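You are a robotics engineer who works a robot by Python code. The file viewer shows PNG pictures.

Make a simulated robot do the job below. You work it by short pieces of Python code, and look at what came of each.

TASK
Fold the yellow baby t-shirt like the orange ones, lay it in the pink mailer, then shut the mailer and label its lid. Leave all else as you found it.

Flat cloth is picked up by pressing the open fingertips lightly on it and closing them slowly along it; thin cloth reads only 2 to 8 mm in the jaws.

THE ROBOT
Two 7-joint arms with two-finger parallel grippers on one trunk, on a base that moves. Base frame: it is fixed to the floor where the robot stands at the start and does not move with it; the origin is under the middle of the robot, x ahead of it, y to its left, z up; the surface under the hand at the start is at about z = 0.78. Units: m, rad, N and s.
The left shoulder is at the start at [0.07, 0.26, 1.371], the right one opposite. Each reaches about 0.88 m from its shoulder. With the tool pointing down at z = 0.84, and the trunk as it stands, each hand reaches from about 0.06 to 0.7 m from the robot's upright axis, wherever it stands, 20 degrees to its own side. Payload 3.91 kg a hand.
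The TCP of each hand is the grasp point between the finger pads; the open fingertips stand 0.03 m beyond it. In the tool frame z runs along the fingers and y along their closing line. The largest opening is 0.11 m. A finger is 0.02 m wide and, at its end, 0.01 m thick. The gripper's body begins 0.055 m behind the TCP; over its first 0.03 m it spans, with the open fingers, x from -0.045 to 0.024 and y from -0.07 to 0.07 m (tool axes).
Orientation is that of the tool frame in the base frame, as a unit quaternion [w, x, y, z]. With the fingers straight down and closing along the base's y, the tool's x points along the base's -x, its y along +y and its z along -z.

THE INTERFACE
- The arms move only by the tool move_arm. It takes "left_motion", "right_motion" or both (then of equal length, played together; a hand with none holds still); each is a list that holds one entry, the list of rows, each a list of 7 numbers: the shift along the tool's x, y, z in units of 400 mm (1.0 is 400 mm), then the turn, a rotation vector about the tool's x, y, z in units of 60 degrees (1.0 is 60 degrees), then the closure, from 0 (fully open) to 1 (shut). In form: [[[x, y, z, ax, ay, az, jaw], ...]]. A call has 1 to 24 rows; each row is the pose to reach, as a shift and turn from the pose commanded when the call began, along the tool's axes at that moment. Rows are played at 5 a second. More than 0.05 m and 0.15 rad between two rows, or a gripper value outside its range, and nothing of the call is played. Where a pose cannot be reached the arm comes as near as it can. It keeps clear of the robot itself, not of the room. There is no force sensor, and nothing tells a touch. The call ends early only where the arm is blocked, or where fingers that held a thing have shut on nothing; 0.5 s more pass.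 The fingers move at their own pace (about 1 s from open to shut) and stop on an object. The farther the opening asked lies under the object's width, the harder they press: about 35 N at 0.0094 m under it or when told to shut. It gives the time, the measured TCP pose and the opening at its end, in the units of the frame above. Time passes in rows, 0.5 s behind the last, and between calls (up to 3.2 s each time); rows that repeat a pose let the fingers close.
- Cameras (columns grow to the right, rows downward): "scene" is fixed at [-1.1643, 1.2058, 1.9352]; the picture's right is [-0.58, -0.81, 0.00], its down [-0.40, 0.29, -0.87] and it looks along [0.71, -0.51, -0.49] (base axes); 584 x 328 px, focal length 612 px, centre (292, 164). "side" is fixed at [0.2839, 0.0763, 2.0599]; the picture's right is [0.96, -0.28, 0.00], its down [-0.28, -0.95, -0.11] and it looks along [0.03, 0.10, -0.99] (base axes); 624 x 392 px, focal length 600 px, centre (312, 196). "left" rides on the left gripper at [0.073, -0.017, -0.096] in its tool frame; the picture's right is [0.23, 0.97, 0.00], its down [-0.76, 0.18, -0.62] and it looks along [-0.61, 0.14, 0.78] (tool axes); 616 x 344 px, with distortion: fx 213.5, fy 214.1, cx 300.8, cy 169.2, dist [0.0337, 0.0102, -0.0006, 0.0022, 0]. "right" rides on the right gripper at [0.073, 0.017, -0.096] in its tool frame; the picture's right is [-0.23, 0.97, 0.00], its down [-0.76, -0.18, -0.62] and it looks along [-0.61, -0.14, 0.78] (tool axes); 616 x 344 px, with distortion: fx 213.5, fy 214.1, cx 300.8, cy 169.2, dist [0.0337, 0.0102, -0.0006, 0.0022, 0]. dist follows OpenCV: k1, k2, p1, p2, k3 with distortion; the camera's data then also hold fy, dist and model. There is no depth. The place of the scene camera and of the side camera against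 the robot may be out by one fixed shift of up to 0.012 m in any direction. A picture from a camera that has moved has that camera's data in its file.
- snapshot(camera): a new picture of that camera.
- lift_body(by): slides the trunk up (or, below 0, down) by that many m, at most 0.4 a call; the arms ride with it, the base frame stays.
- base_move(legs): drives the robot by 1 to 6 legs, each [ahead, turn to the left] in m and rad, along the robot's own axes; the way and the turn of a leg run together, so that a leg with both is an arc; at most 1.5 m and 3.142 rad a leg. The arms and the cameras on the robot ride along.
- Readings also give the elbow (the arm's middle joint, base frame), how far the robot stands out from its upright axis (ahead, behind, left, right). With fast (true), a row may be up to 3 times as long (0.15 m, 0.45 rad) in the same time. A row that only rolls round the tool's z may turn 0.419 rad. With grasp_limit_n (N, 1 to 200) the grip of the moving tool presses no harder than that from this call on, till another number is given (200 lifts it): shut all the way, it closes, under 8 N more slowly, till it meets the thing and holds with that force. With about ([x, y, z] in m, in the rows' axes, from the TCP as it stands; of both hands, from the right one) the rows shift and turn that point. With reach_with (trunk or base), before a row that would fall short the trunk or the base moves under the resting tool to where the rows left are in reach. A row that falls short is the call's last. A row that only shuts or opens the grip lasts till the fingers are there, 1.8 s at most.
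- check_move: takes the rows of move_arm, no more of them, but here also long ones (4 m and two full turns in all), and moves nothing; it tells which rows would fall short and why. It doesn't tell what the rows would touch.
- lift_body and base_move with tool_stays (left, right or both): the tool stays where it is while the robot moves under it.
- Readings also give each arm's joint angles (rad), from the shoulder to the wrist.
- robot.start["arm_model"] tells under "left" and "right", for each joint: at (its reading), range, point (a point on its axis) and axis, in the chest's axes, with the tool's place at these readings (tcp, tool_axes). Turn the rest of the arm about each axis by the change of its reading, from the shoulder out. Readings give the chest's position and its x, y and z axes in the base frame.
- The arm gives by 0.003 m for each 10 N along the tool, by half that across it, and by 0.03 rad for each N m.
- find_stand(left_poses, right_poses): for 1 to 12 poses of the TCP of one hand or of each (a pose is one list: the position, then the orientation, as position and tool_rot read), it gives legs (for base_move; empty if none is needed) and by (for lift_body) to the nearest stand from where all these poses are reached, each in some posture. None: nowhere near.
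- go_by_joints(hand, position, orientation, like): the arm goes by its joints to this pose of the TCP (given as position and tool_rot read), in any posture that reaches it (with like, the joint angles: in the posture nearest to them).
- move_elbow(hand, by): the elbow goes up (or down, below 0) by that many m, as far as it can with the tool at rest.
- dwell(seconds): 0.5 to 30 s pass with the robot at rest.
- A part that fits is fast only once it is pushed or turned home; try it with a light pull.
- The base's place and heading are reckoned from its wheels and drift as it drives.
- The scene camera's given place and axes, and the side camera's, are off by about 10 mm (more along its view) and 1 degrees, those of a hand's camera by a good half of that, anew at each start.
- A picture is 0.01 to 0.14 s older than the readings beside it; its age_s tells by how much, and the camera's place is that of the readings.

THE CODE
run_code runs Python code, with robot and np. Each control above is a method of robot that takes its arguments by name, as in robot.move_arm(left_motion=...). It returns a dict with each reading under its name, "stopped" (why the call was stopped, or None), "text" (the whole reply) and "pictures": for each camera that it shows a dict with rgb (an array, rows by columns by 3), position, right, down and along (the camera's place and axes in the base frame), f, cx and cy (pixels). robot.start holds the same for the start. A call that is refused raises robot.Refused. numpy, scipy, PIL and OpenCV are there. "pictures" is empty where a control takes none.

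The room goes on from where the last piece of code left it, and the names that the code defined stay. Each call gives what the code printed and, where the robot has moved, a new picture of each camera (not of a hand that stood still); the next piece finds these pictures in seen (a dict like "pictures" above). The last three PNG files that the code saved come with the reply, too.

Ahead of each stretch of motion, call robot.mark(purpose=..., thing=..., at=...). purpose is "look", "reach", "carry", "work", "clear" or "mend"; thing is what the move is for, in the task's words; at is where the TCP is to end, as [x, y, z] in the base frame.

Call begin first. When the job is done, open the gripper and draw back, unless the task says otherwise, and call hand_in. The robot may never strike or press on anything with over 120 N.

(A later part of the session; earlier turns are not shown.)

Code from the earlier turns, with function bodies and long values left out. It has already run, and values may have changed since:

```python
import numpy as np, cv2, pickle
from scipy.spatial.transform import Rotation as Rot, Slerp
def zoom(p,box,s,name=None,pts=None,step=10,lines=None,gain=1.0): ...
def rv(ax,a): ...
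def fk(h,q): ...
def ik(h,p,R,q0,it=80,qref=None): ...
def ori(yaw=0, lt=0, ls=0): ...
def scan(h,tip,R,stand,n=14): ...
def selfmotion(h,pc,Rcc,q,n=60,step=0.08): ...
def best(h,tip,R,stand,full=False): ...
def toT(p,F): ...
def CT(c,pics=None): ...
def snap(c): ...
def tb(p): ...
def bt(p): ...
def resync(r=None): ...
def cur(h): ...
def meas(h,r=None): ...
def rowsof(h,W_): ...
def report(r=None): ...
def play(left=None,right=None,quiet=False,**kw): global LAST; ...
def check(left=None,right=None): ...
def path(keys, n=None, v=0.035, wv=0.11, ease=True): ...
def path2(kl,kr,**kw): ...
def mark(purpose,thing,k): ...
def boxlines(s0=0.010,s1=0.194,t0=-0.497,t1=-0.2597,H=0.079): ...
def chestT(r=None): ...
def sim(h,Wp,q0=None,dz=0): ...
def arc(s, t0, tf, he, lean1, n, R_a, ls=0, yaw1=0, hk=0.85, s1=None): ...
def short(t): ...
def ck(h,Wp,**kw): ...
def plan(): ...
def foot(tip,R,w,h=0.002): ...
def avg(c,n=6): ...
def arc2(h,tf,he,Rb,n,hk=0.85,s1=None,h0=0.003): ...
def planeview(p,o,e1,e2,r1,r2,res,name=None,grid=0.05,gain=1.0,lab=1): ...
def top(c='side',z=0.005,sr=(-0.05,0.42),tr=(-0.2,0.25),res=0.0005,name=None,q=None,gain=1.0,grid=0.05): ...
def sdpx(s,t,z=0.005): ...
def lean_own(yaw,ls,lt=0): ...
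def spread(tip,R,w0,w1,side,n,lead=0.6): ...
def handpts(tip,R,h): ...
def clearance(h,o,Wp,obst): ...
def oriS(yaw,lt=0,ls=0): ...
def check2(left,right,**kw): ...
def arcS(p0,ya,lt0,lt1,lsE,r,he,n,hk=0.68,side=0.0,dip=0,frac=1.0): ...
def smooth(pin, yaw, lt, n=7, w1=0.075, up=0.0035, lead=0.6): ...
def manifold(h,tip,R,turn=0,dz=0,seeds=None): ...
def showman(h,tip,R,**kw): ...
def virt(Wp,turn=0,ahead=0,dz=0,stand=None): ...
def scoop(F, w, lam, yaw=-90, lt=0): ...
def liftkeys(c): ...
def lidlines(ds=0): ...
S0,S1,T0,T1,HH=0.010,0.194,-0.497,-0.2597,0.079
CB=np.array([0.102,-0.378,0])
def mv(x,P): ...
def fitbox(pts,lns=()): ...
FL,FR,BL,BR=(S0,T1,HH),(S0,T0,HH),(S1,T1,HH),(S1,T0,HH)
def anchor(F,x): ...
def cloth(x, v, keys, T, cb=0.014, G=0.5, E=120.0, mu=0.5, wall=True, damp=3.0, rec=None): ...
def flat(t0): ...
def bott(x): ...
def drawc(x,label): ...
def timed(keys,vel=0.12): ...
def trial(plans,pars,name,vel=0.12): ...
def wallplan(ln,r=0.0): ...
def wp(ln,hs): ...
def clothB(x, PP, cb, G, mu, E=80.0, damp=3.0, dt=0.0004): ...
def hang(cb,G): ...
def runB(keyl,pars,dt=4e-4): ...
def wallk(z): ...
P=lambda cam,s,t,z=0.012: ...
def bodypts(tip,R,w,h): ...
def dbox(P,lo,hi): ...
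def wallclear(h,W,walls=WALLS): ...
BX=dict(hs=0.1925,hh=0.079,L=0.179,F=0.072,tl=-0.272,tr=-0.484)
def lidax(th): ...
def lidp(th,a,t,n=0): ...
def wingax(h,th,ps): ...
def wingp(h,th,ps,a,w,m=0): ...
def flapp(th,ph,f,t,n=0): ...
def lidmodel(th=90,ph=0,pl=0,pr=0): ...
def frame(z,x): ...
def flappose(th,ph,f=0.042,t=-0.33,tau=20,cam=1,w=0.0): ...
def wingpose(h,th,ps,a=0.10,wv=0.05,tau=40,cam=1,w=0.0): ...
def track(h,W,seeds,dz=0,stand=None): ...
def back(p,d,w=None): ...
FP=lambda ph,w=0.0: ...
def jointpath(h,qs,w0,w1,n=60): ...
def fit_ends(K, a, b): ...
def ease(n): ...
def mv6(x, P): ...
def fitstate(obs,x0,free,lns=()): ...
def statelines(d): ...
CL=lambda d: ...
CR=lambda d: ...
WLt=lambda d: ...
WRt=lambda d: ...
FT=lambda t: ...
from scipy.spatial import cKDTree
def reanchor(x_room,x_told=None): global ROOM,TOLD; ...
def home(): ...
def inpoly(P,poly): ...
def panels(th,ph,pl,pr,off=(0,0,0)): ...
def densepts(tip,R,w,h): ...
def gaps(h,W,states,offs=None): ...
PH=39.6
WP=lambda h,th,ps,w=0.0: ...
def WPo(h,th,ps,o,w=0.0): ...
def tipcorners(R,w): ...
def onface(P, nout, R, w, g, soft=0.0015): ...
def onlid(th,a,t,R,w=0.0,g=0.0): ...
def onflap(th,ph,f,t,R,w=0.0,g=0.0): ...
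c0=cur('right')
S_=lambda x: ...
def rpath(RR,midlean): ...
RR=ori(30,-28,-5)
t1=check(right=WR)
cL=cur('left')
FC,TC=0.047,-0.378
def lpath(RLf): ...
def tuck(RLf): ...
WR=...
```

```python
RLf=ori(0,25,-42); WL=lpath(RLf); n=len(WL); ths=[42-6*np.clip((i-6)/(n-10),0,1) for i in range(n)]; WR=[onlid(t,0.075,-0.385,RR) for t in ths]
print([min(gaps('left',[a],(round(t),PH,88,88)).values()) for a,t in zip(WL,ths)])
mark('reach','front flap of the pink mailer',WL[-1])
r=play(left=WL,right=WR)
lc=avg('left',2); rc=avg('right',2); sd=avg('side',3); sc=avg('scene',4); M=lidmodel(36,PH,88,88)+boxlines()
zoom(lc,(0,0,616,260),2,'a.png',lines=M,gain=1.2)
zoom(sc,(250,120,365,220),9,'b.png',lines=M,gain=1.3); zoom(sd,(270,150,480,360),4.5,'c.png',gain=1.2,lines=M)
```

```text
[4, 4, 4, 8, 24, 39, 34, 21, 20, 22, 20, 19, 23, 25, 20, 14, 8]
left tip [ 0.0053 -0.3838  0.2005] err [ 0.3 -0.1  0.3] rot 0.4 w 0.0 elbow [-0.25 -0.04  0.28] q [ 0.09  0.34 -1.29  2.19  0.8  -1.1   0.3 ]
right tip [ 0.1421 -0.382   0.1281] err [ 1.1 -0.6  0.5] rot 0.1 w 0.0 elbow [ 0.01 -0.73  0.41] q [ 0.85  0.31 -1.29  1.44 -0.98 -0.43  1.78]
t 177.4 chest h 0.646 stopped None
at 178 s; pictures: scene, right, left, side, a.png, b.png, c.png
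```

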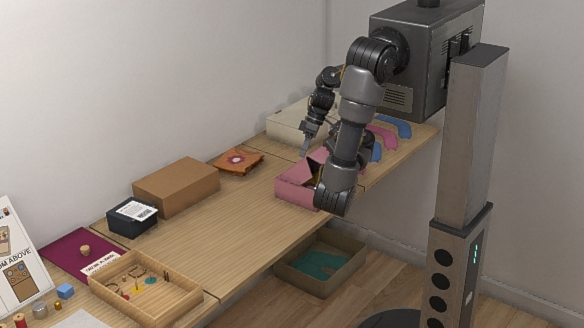

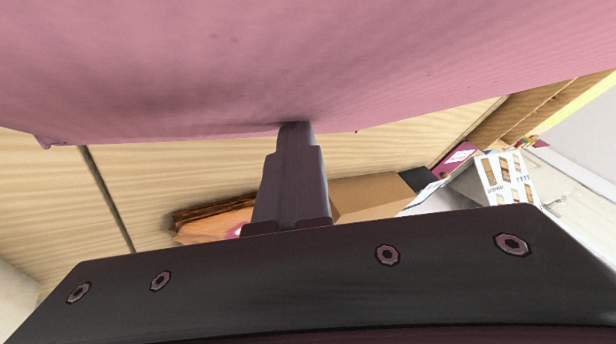

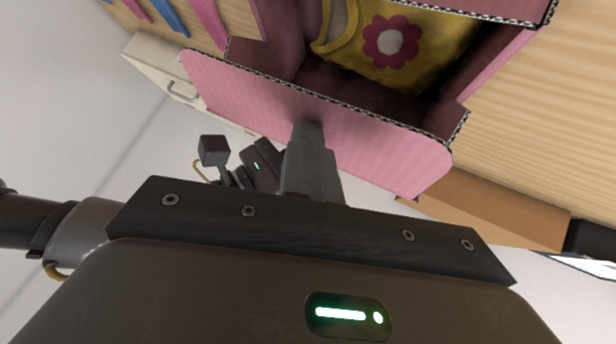

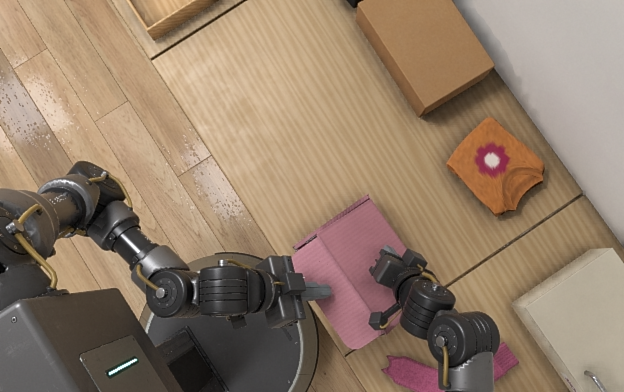

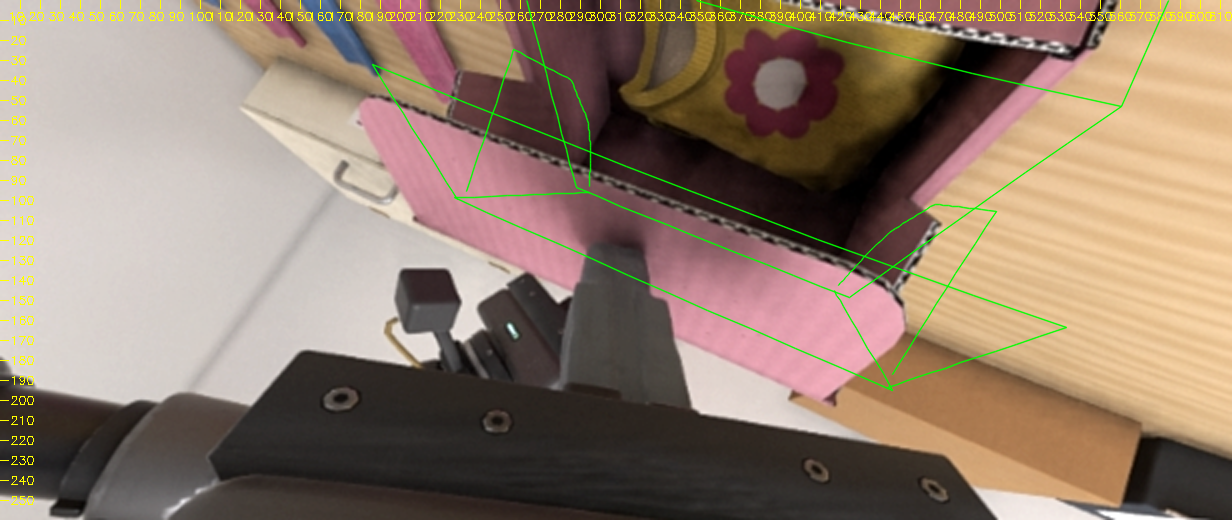

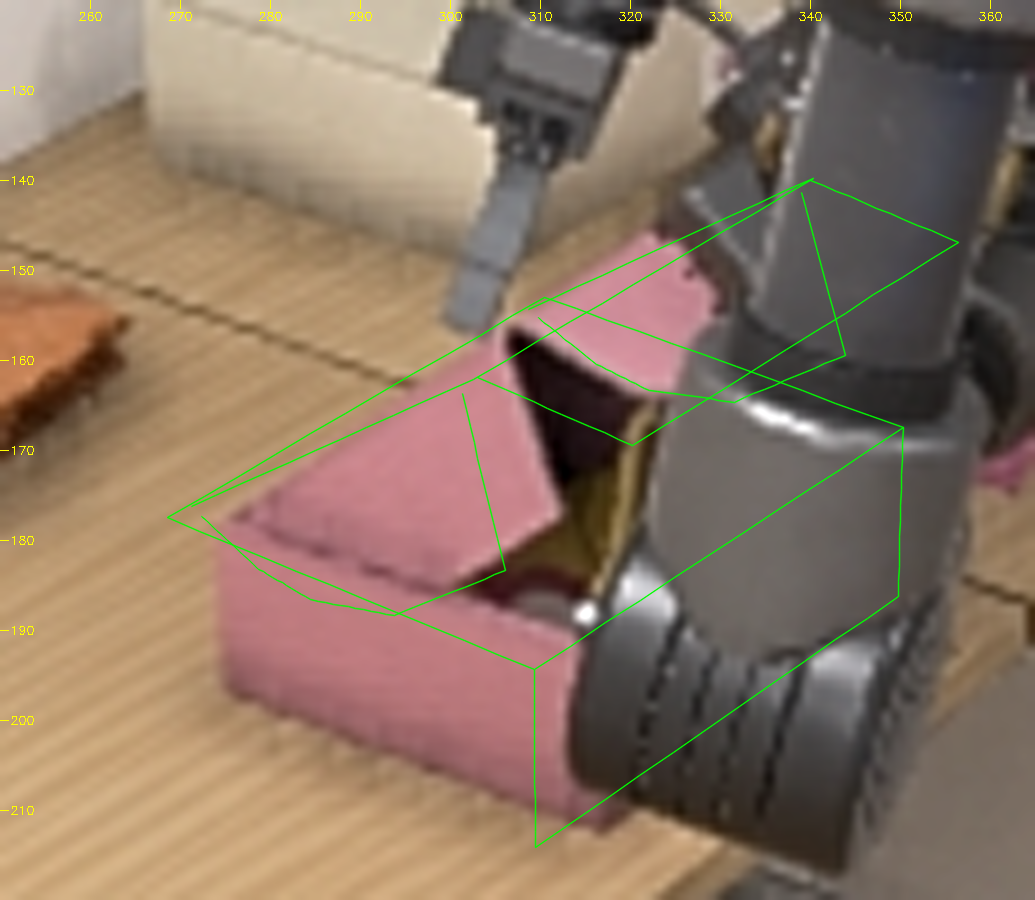

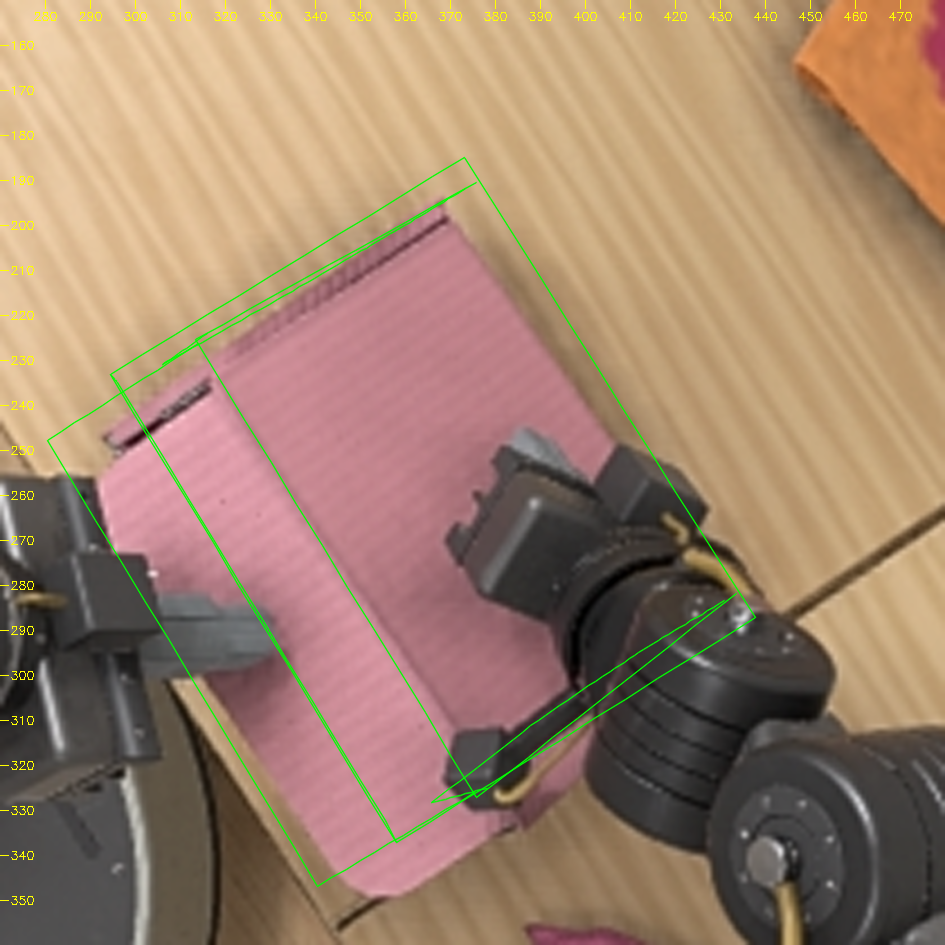

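```python
lc=avg('left',4); rc=avg('right',4); sd=avg('side',6)
zoom(lc,(160,0,580,220),3,'a.png',gain=1.3)
zoom(rc,(0,60,400,180),3.2,'b.png',gain=1.0)
zoom(sd,(280,185,400,360),6,'c.png',gain=1.2)
```

```text
at 178 s; pictures: a.png, b.png, c.png
```

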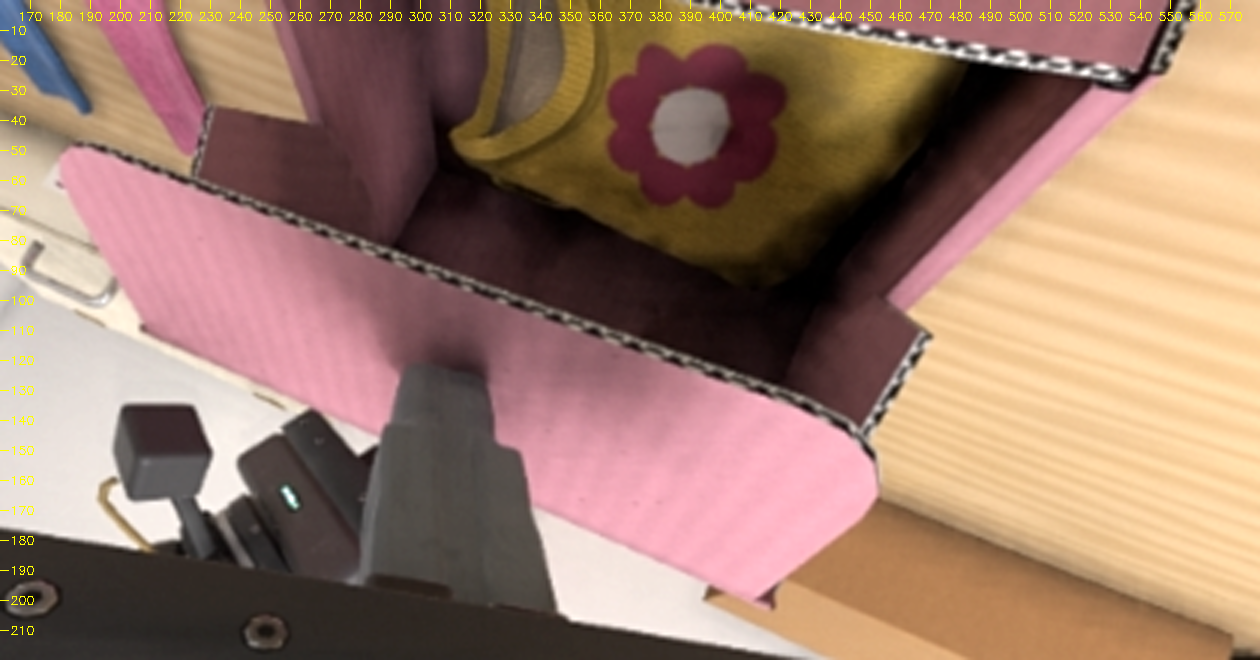

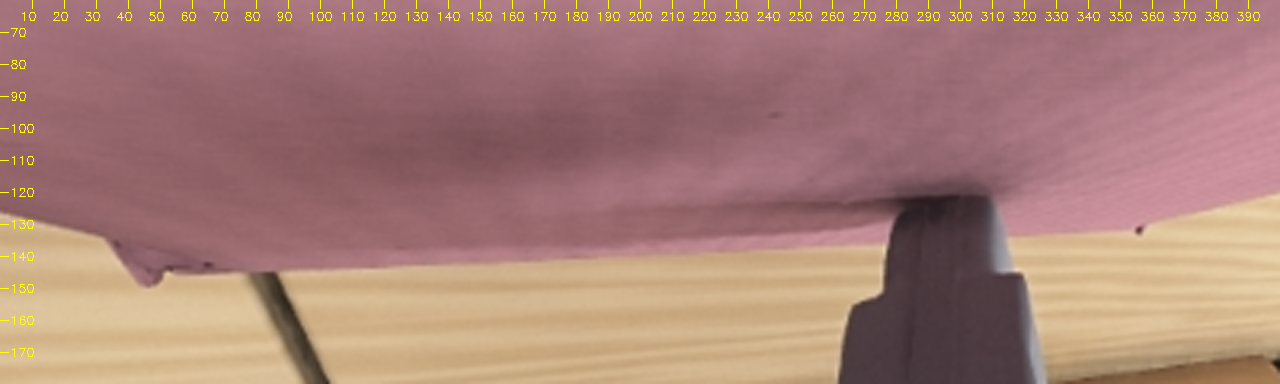

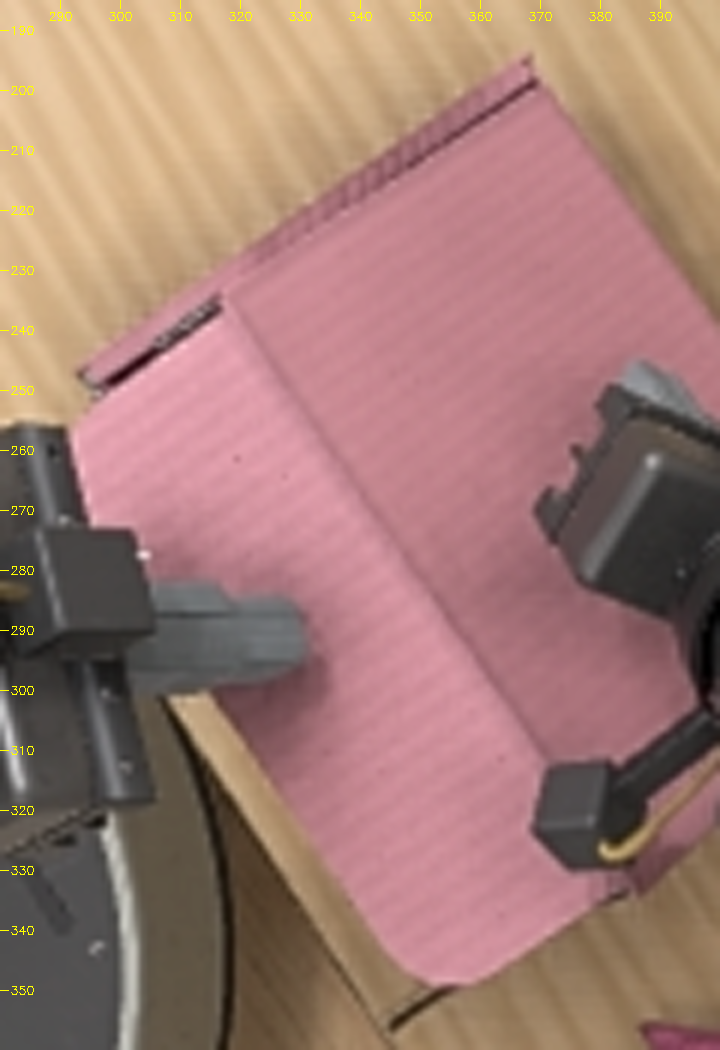

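```python
obs=[(sd,FL,(292.7,247)),(sd,BL,(368.3,193.7)),(sd,CL,(317.5,233.7)),(sd,CR,(384.5,333)),
(lc,FL,(548.5,24.5)),(lc,WLt,(468.5,111.5)),(lc,WRt,(230,35.5)),(lc,CL,(417,202.5)),(lc,CR,(207.5,109.5)),(rc,BL,(356,132.5)),(rc,BR,(45.5,149.5)),(sc,(S1,T1,0),(274.8,197)),(sc,(S0,T1,0),(317,212.3))]
lns=[(lc,FT(-0.29),FT(-0.47),(220,59.5)),(lc,FT(-0.29),FT(-0.47),(320,95.5)),(lc,FT(-0.29),FT(-0.47),(420,132)),(lc,FL,FR,(440,8.5)),(sd,FT(-0.29),FT(-0.47),(330,323))]
D=fitstate(obs,dict(ds=-0.01,dt=-0.02,yaw=3,pitch=0,th=43,ph=55,pl=87,pr=87),['ds','dt','yaw','pitch','th','ph','pl','pr'],lns)
zoom(lc,(160,0,580,220),3,'a.png',gain=1.3,lines=statelines(D)); zoom(sd,(280,185,450,360),5,'c.png',gain=1.2,lines=statelines(D))
def unplace(d,P):
    Rz=Rot.from_rotvec([0,0,np.radians(d['yaw'])]).as_matrix(); return (np.array(P)-CB-[d['ds'],d['dt'],0])@Rz+CB
for h,ang,org in(('right',D['th'],lidp(D['th'],0,0)),('left',D['th']-D['ph'],lidp(D['th'],BX['L'],0))):
    t_,R_,_=meas(h); C=unplace(D,t_+tipcorners(R_,0)); A,N=lidax(ang); dn=-(C-org)@N; i=dn.argmin(); print(h,'gap',dn[i]-0.0015,'along',(C[i]-org)@A,'t',C[i][1])
```

```text
{'ds': -0.0088, 'dt': -0.014, 'yaw': 3.3865, 'pitch': -0.2726, 'th': 42.4797, 'ph': 56.8683, 'pl': 89.9187, 'pr': 84.446}
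[ 0.3 -1.4  0.5 -1.1  0.4 -0.1  2.3 -0.8  1.4 -0.4  0.3 -2.3  0.1 -0.5 -0.3 -0.4  4.5  2.2 -0.8  0.7 -1.1  1.9 -0.5  0.2 -0.4  0.9  0.1  0.8 -0.6 -1.   1.8]
right gap -0.0009076995123051406 along 0.0724466202577112 t -0.36773029632700016
left gap 0.0030931141180960665 along 0.05007625201623478 t -0.35663751759738366
at 178 s; pictures: a.png, c.png
```

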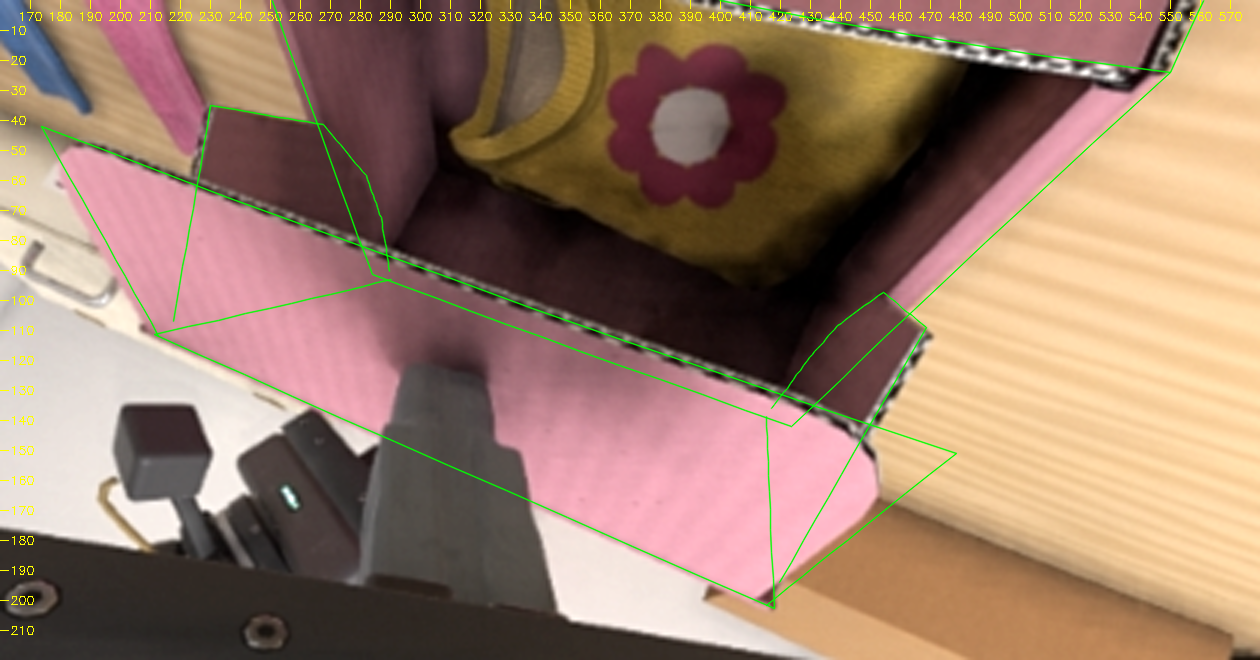

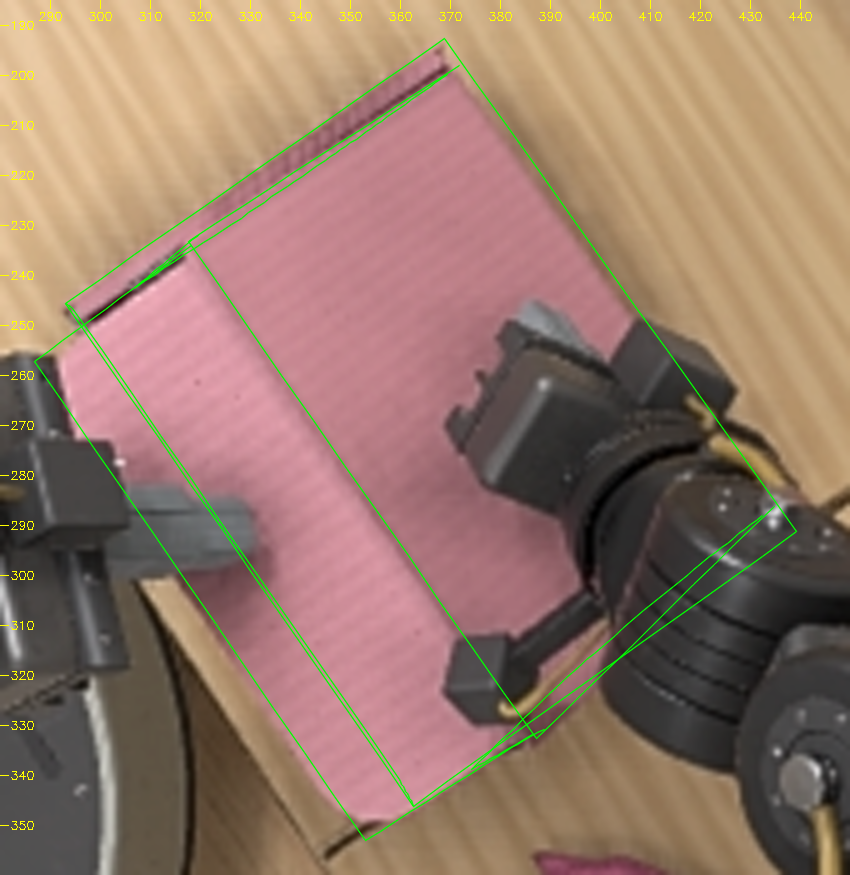

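```python
reanchor([D['ds'],D['dt'],np.radians(D['yaw'])]); print(home())
RR=cur('right')[1]; RLf=cur('left')[1]; TRt,TLt=-0.3677,-0.3566
print(cur('right')[0],onlid(42.5,0.0725,TRt,RR)[0],cur('left')[0],onflap(42.5,55,0.05,TLt,RLf)[0])
sq=[(42.5-7.5*x**2,55+(110-55)*x,0.05-0.002*x) for x in ease(8)]
WL=[onflap(t,p,f,TLt,RLf) for t,p,f in sq]; WR=[onlid(t,0.0725,TRt,RR,g=-0.0005) for t,p,f in sq]
t1=check2(WL,WR); print(t1,gaps('left',WL,[(t,p,88,88) for t,p,f in sq]))
if t1.startswith('every'):
    mark('work','front flap of the pink mailer',WL[-1])
    r=play(left=WL,right=WR)
    lc=avg('left',3); rc=avg('right',3); sd=avg('side',4); sc=avg('scene',4); M=lidmodel(35,110,88,88)+boxlines()
    zoom(lc,(0,0,616,260),2,'a.png',lines=M,gain=1.2)
    zoom(sc,(250,120,365,220),9,'b.png',lines=M,gain=1.3); zoom(sd,(270,170,470,370),4.5,'c.png',gain=1.2,lines=M)
```

```text
(array([0.0000504 , 0.01129973, 0.        ]), np.float64(-1.4789059615068567))
[ 0.15039489 -0.37028902  0.12760041] [ 0.14936436 -0.36537567  0.13216771] [ 0.01443629 -0.36449081  0.20017064] [ 0.01546707 -0.36296687  0.20003884]
every row is in reach {'lid': 31, 'flap': 0, 'wl': 40, 'wr': 114, 'front': 44, 'right': 128, 'left': 81, 'back': 169, 'table': 123}
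left tip [ 0.0212 -0.3627  0.1326] err [-0.5 -0.4  0.4] rot 0.2 w 0.0 elbow [-0.21  0.02  0.29] q [ 0.12  0.4  -1.3   1.98  0.52 -0.91  0.66]
right tip [ 0.1414 -0.3637  0.1256] err [-0.3  0.2  0.5] rot 0.1 w 0.0 elbow [-0.   -0.71  0.4 ] q [ 0.84  0.3  -1.29  1.46 -0.98 -0.45  1.8 ]
t 179.5 chest h 0.646 stopped None
at 180 s; pictures: scene, right, left, side, a.png, b.png, c.png
```

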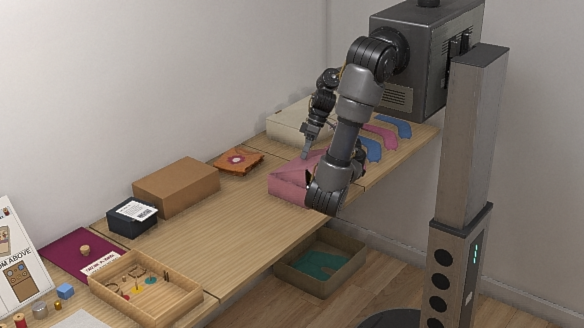

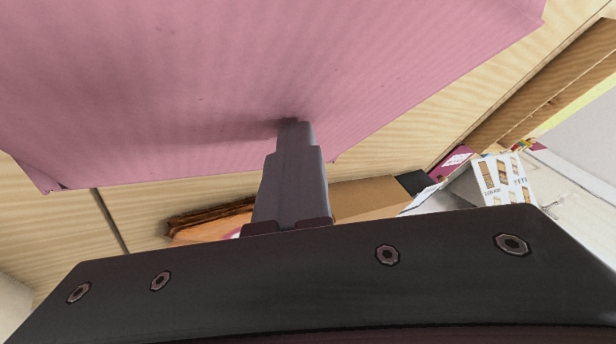

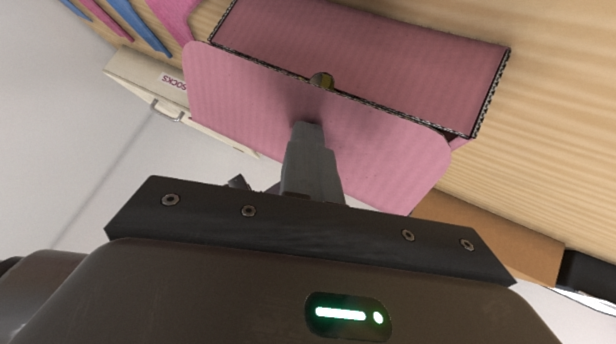

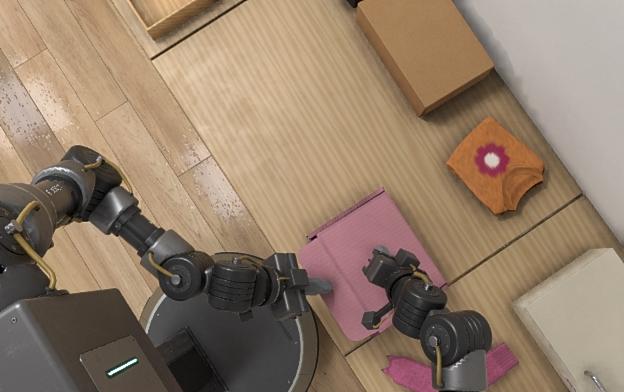

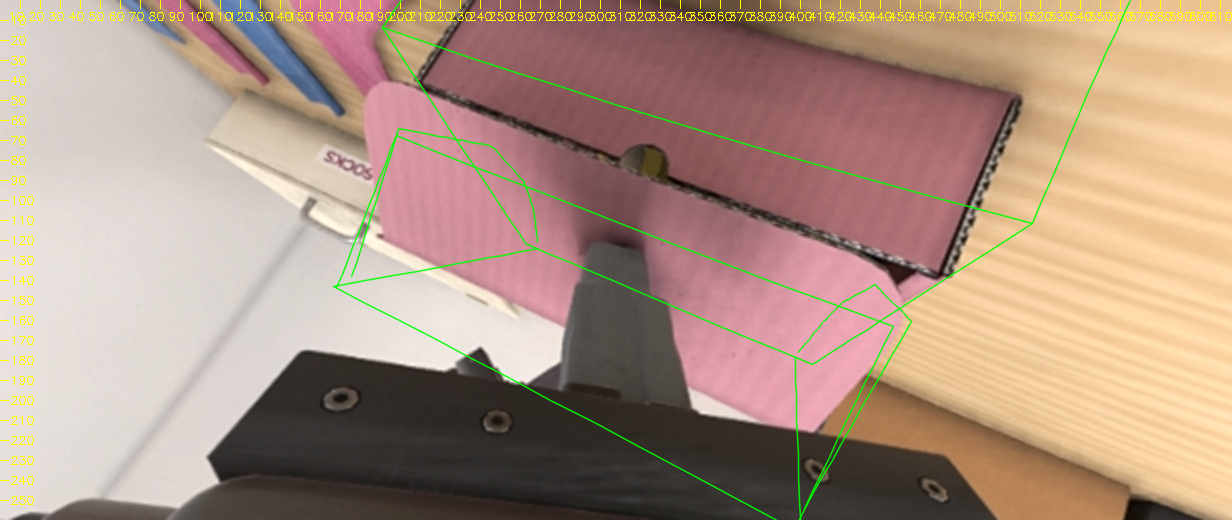

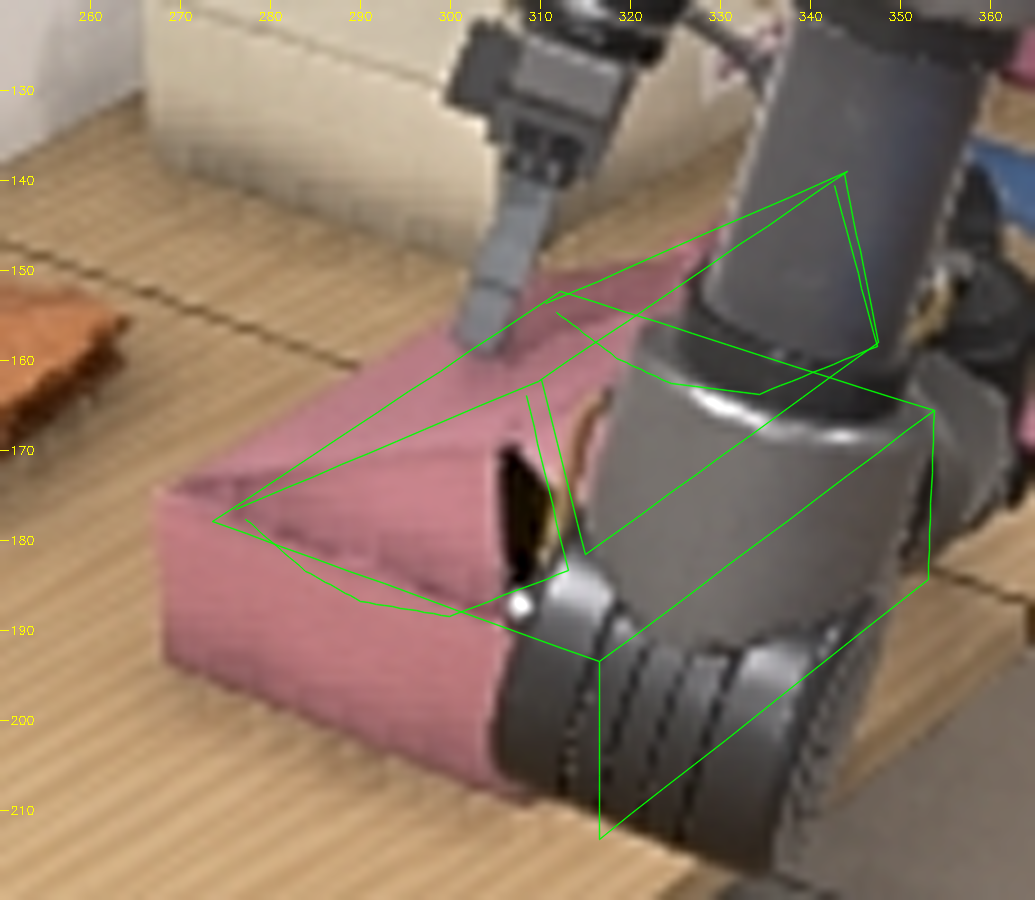

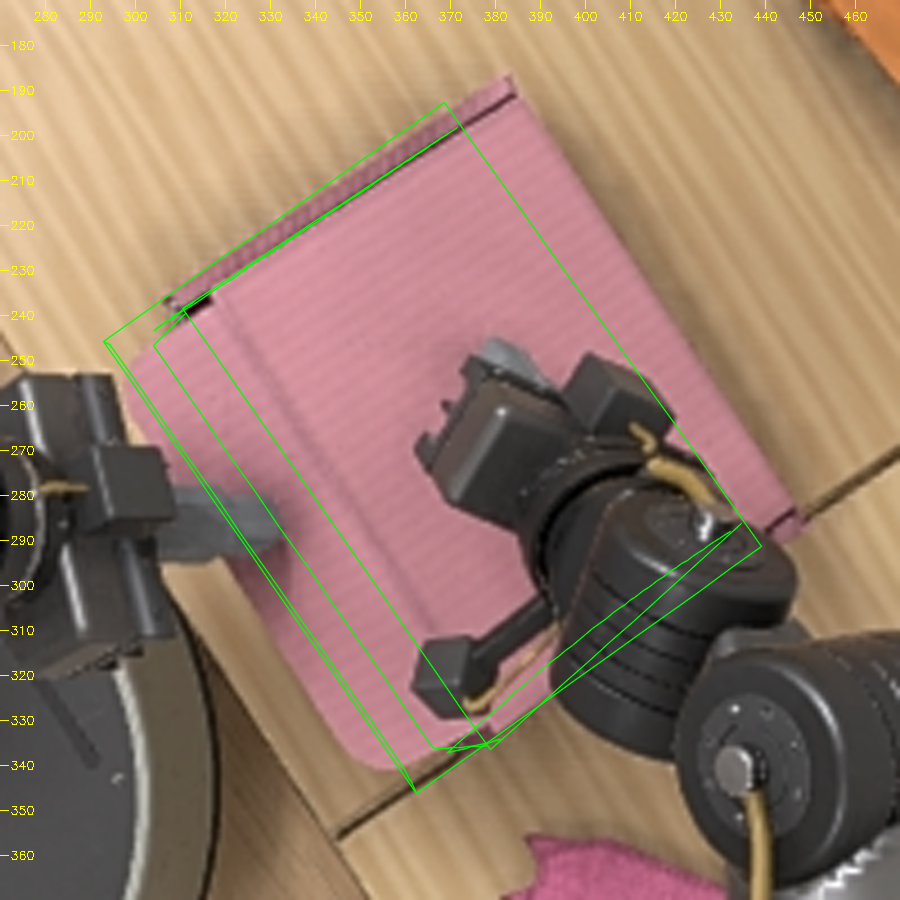

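```python
lc=avg('left',4); rc=avg('right',4); sd=avg('side',6)
zoom(lc,(160,0,540,230),3.3,'a.png',gain=1.2)
zoom(rc,(0,0,616,220),2,'b.png',gain=1.0)
```

```text
at 180 s; pictures: a.png, b.png
```

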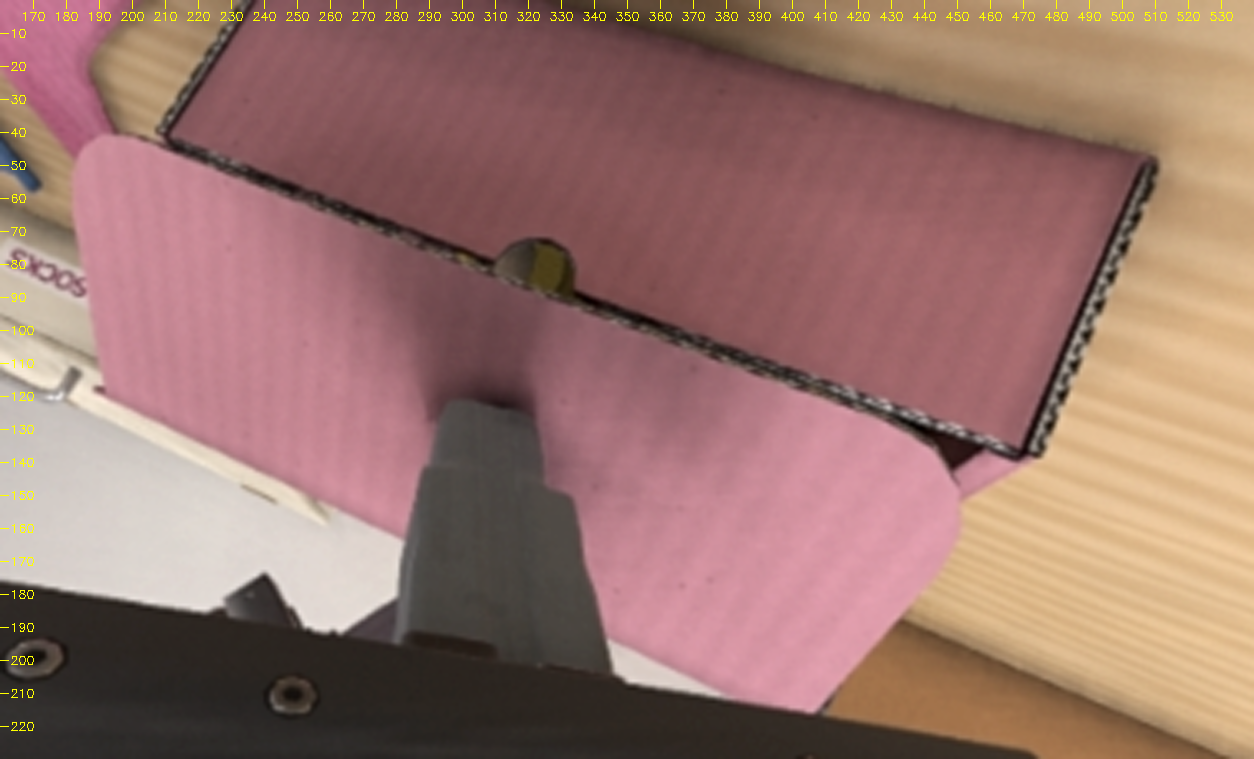

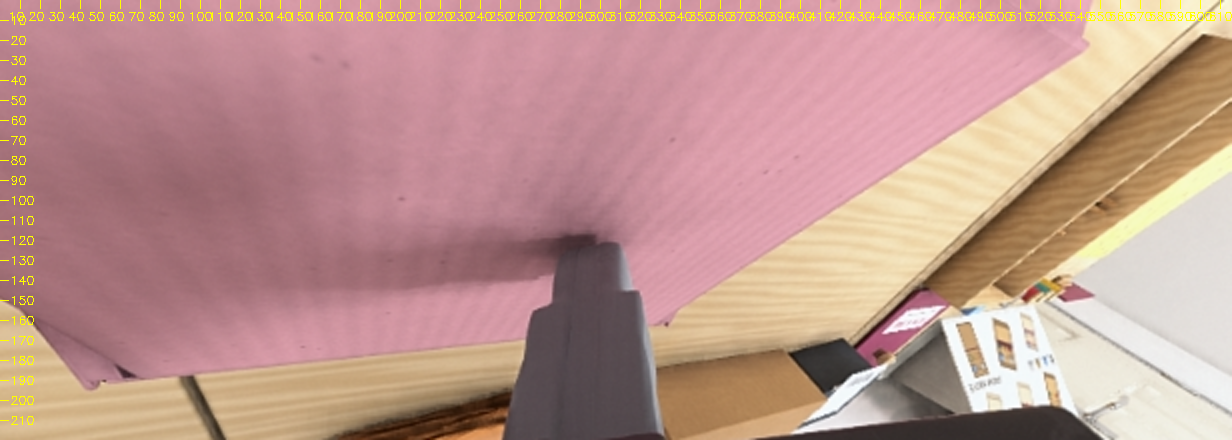

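```python
obs=[(sd,FL,(306,236)),(sd,BL,(383.3,186)),(sd,BR,(450,286.5)),(lc,FL,(475.5,137.5)),(lc,(S0,T1,0.001),(510.5,48)),(lc,FR,(207,40.5)),(lc,CR,(189,117.5)),(rc,CL,(544,22)),(rc,BL,(334.5,162.5)),(rc,BR,(45,194.5)),(sc,(S1,T1,0),(268,193.5))]
lns=[(lc,FT(-0.29),FT(-0.47),(240,56)),(lc,FT(-0.29),FT(-0.47),(325,89.5)),(lc,FT(-0.29),FT(-0.47),(410,120.5)),(sd,FT(-0.29),FT(-0.47),(333,315))]
D=fitstate(obs,dict(ds=0.027,dt=0,yaw=0,pitch=0,th=22,ph=65,pl=88,pr=88),['ds','dt','yaw','pitch','th','ph'],lns)
zoom(lc,(160,0,540,230),3.3,'a.png',gain=1.2,lines=statelines(D)); zoom(sd,(270,170,470,370),4.5,'c.png',gain=1.2,lines=statelines(D))
def contacts(D):
  for h,ang,org in(('right',D['th'],lidp(D['th'],0,0)),('left',D['th']-D['ph'],lidp(D['th'],BX['L'],0))):
    t_,R_,_=meas(h); C=unplace(D,t_+tipcorners(R_,0)); A,N=lidax(ang); dn=-(C-org)@N; i=dn.argmin(); print(h,'gap %.4f along %.4f t %.4f'%(dn[i]-0.0015,(C[i]-org)@A,C[i][1]))
contacts(D); print('flap tip',flapp(D['th'],D['ph'],BX['F'],-0.378),'crease',lidp(D['th'],BX['L'],-0.378))
```

```text
{'ds': 0.0291, 'dt': -0.0027, 'yaw': -1.6186, 'pitch': 0.3827, 'th': 23.9579, 'ph': 61.239, 'pl': 88.0, 'pr': 88.0}
[ 0.2  0.5 -0.  -0.3  1.3 -0.3  1.4 -1.3  5.  -2.8  1.5 -0.2  1.9  2.4 -0.7 -0.3 -0.3  0.7 -4.   4.2  0.2 -0.1  1.5 -0.1 -0.5  0.4]
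right gap 0.0016 along 0.0933 t -0.3710
left gap 0.0015 along 0.0497 t -0.3553
flap tip [-0.0283666  -0.378       0.10807329] crease [ 0.02892186 -0.378       0.15168558]
at 180 s; pictures: a.png, c.png
```

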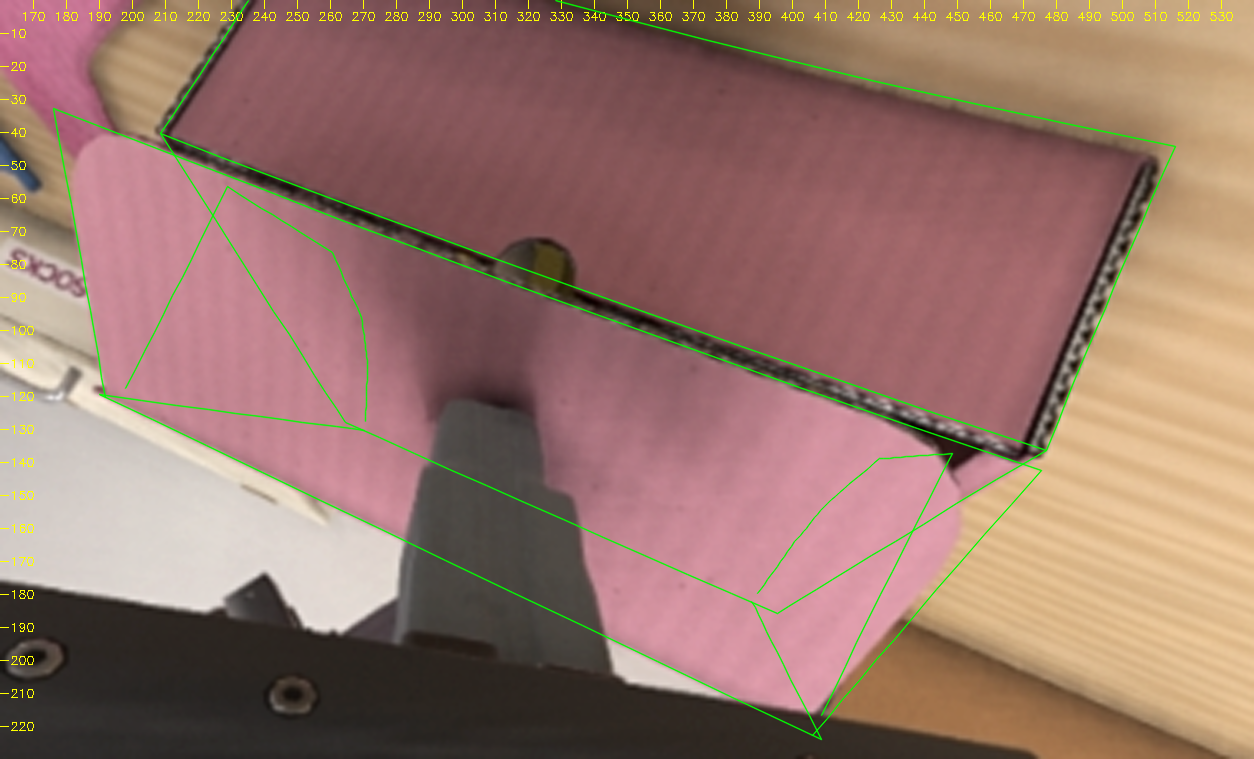

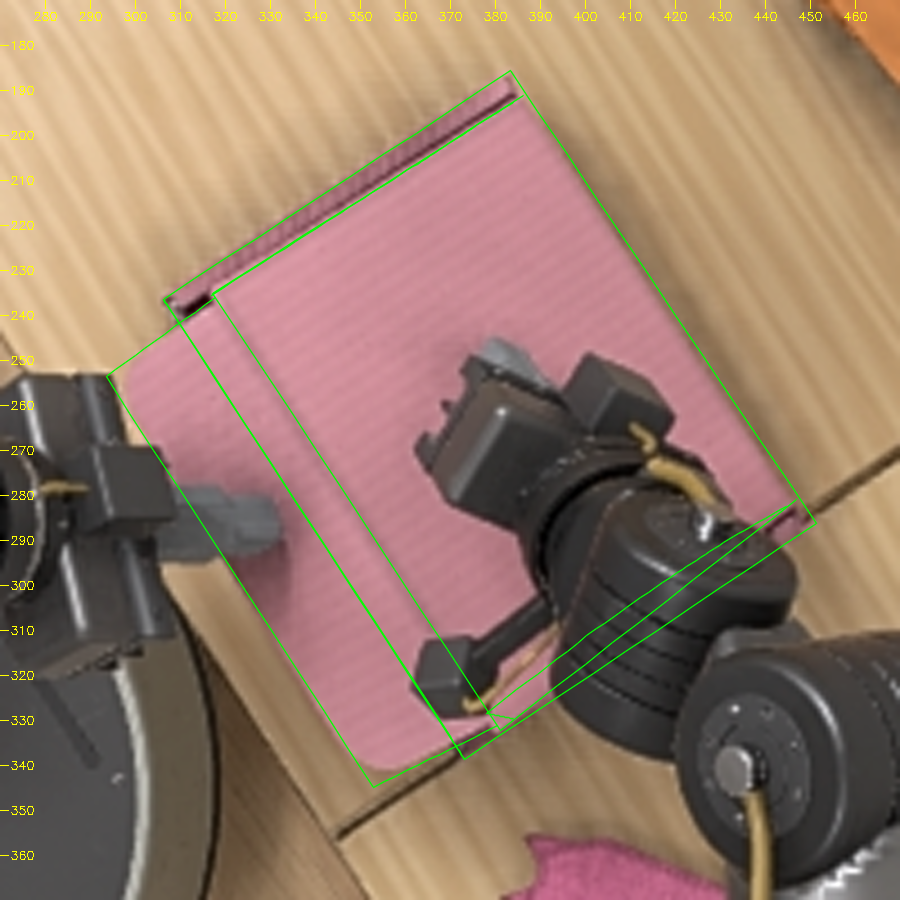

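```python
reanchor([D['ds'],D['dt'],np.radians(D['yaw'])]); print(home()); report()
RR=cur('right')[1]; RLf=cur('left')[1]
RB=ori(20,-28,1)
ST=(24,61,88,88)
for s_ in(0.206,0.208,0.21,0.212,0.214):
    p=(np.array([s_,-0.352,0.045]),RB,0.0); P=densepts(*p,'right'); m=P[P[:,2]<0.081]; print(s_,gaps('right',[p],ST),gaps('right',[p],(32,110,88,88))['lid'],m[m[:,0].argmin()].round(4))
c0=cur('right'); k=[c0,((0.16,-0.358,0.118),Slerp([0,1],Rot.from_matrix([c0[1],RB]))(0.4).as_matrix(),0),((0.212,-0.353,0.098),RB,0),((0.218,-0.352,0.065),RB,0),((0.209,-0.352,0.045),RB,0)]
WR=path(k); print(len(WR),ck('right',WR),[min(gaps('right',[a],ST).values()) for a in WR])
```

```text
(array([-0.02944833,  0.01320349,  0.        ]), np.float64(0.13972205622574632))
left tip [-0.0084 -0.3631  0.1326] err [-0.5 -0.4  0.4] rot 0.2 w 0.0 elbow [-0.25  0.01  0.29] q [ 0.12  0.4  -1.3   1.98  0.52 -0.91  0.66]
right tip [ 0.1118 -0.3606  0.1256] err [-0.3  0.2  0.5] rot 0.1 w 0.0 elbow [-0.02 -0.71  0.4 ] q [ 0.84  0.3  -1.29  1.46 -0.98 -0.45  1.8 ]
t 179.5 chest h 0.646 stopped None
0.206 {'lid': -1, 'flap': 71, 'wl': 76, 'wr': 34, 'front': 112, 'right': 37, 'left': 75, 'back': 0, 'table': 39} -1 [ 0.1924 -0.3567  0.0744]
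0.208 {'lid': 1, 'flap': 73, 'wl': 77, 'wr': 35, 'front': 114, 'right': 38, 'left': 76, 'back': 0, 'table': 39} 1 [ 0.1944 -0.3567  0.0744]
0.21 {'lid': 3, 'flap': 75, 'wl': 78, 'wr': 36, 'front': 116, 'right': 38, 'left': 76, 'back': 2, 'table': 39} 3 [ 0.1964 -0.3567  0.0744]
0.212 {'lid': 5, 'flap': 77, 'wl': 78, 'wr': 37, 'front': 117, 'right': 39, 'left': 77, 'back': 4, 'table': 39} 4 [ 0.1984 -0.3567  0.0744]
0.214 {'lid': 7, 'flap': 79, 'wl': 79, 'wr': 39, 'front': 119, 'right': 40, 'left': 78, 'back': 6, 'table': 39} 5 [ 0.2004 -0.3567  0.0744]
6 OK [7, 13, 19, 15, 11, 1]
at 180 s; pictures: scene, side
```

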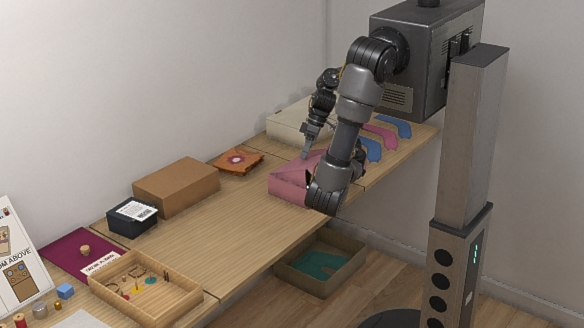

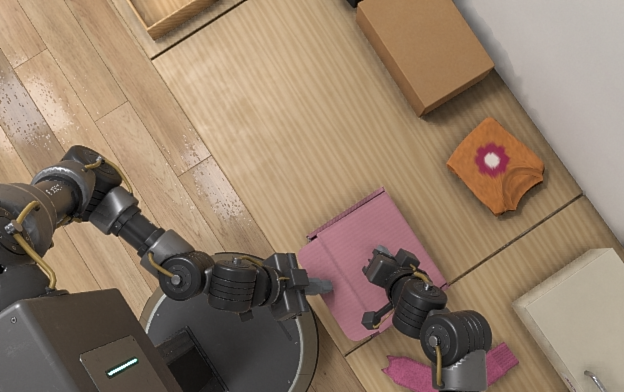

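```python
k=[c0,((0.16,-0.358,0.118),Slerp([0,1],Rot.from_matrix([c0[1],RB]))(0.4).as_matrix(),0),((0.211,-0.353,0.098),RB,0),((0.216,-0.351,0.066),RB,0),((0.2075,-0.350,0.045),RB,0)]
WR=path(k,n=7); mark('reach','back wall of the pink mailer',WR[-1]); r=play(right=WR,quiet=True)
TLt=-0.3553; e0=cur('left')[0]-onflap(24,61.2,0.0497,TLt,RLf)[0]; print(e0)
sq=[(24+5*x**1.8,61.2+(95-61.2)*x,-0.02*x) for x in ease(6)]
WL=[(onflap(t,p,0.0497,TLt,RLf)[0]+e0+[o,0,0],RLf,0) for t,p,o in sq]; WR=[(np.array([0.2075+o-0.001,-0.350,0.045]),RB,0) for t,p,o in sq]
t1=check2(WL,WR); print(t1,np.round([w[0] for w in WL],4))
if t1.startswith('every'):
    mark('work','front flap of the pink mailer',WL[-1])
    r=play(left=WL,right=WR)
    lc=avg('left',3); rc=avg('right',3); sd=avg('side',4); sc=avg('scene',4); M=[np.array(L)+[-0.02,0,0] for L in lidmodel(29,95,88,88)+boxlines()]
    zoom(lc,(140,0,560,260),3,'a.png',lines=M,gain=1.2)
    zoom(sc,(250,120,365,220),9,'b.png',lines=M,gain=1.3); zoom(sd,(270,170,470,370),4.5,'c.png',gain=1.2,lines=M)
```

```text
[ 0.00378221 -0.00090039  0.00287435]
every row is in reach [[-0.0107 -0.3627  0.1269]
 [-0.0142 -0.3626  0.1217]
 [-0.0156 -0.3625  0.1185]
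 [-0.0149 -0.3624  0.118 ]
 [-0.0134 -0.3623  0.1191]
 [-0.0119 -0.3623  0.1207]]
left tip [-0.0142 -0.3626  0.1206] err [-2.4 -0.3 -0.1] rot 0.4 w 0.0 elbow [-0.26  0.01  0.29] q [ 0.11  0.4  -1.31  1.95  0.51 -0.87  0.68]
right tip [ 0.1895 -0.351   0.0458] err [ 3.  -1.   0.8] rot 0.4 w 0.0 elbow [ 0.02 -0.58  0.45] q [ 1.04 -0.04 -1.89  0.61 -0.66  0.29  1.97]
t 183.2 chest h 0.646 stopped None
at 183 s; pictures: scene, right, left, side, a.png, b.png, c.png
```

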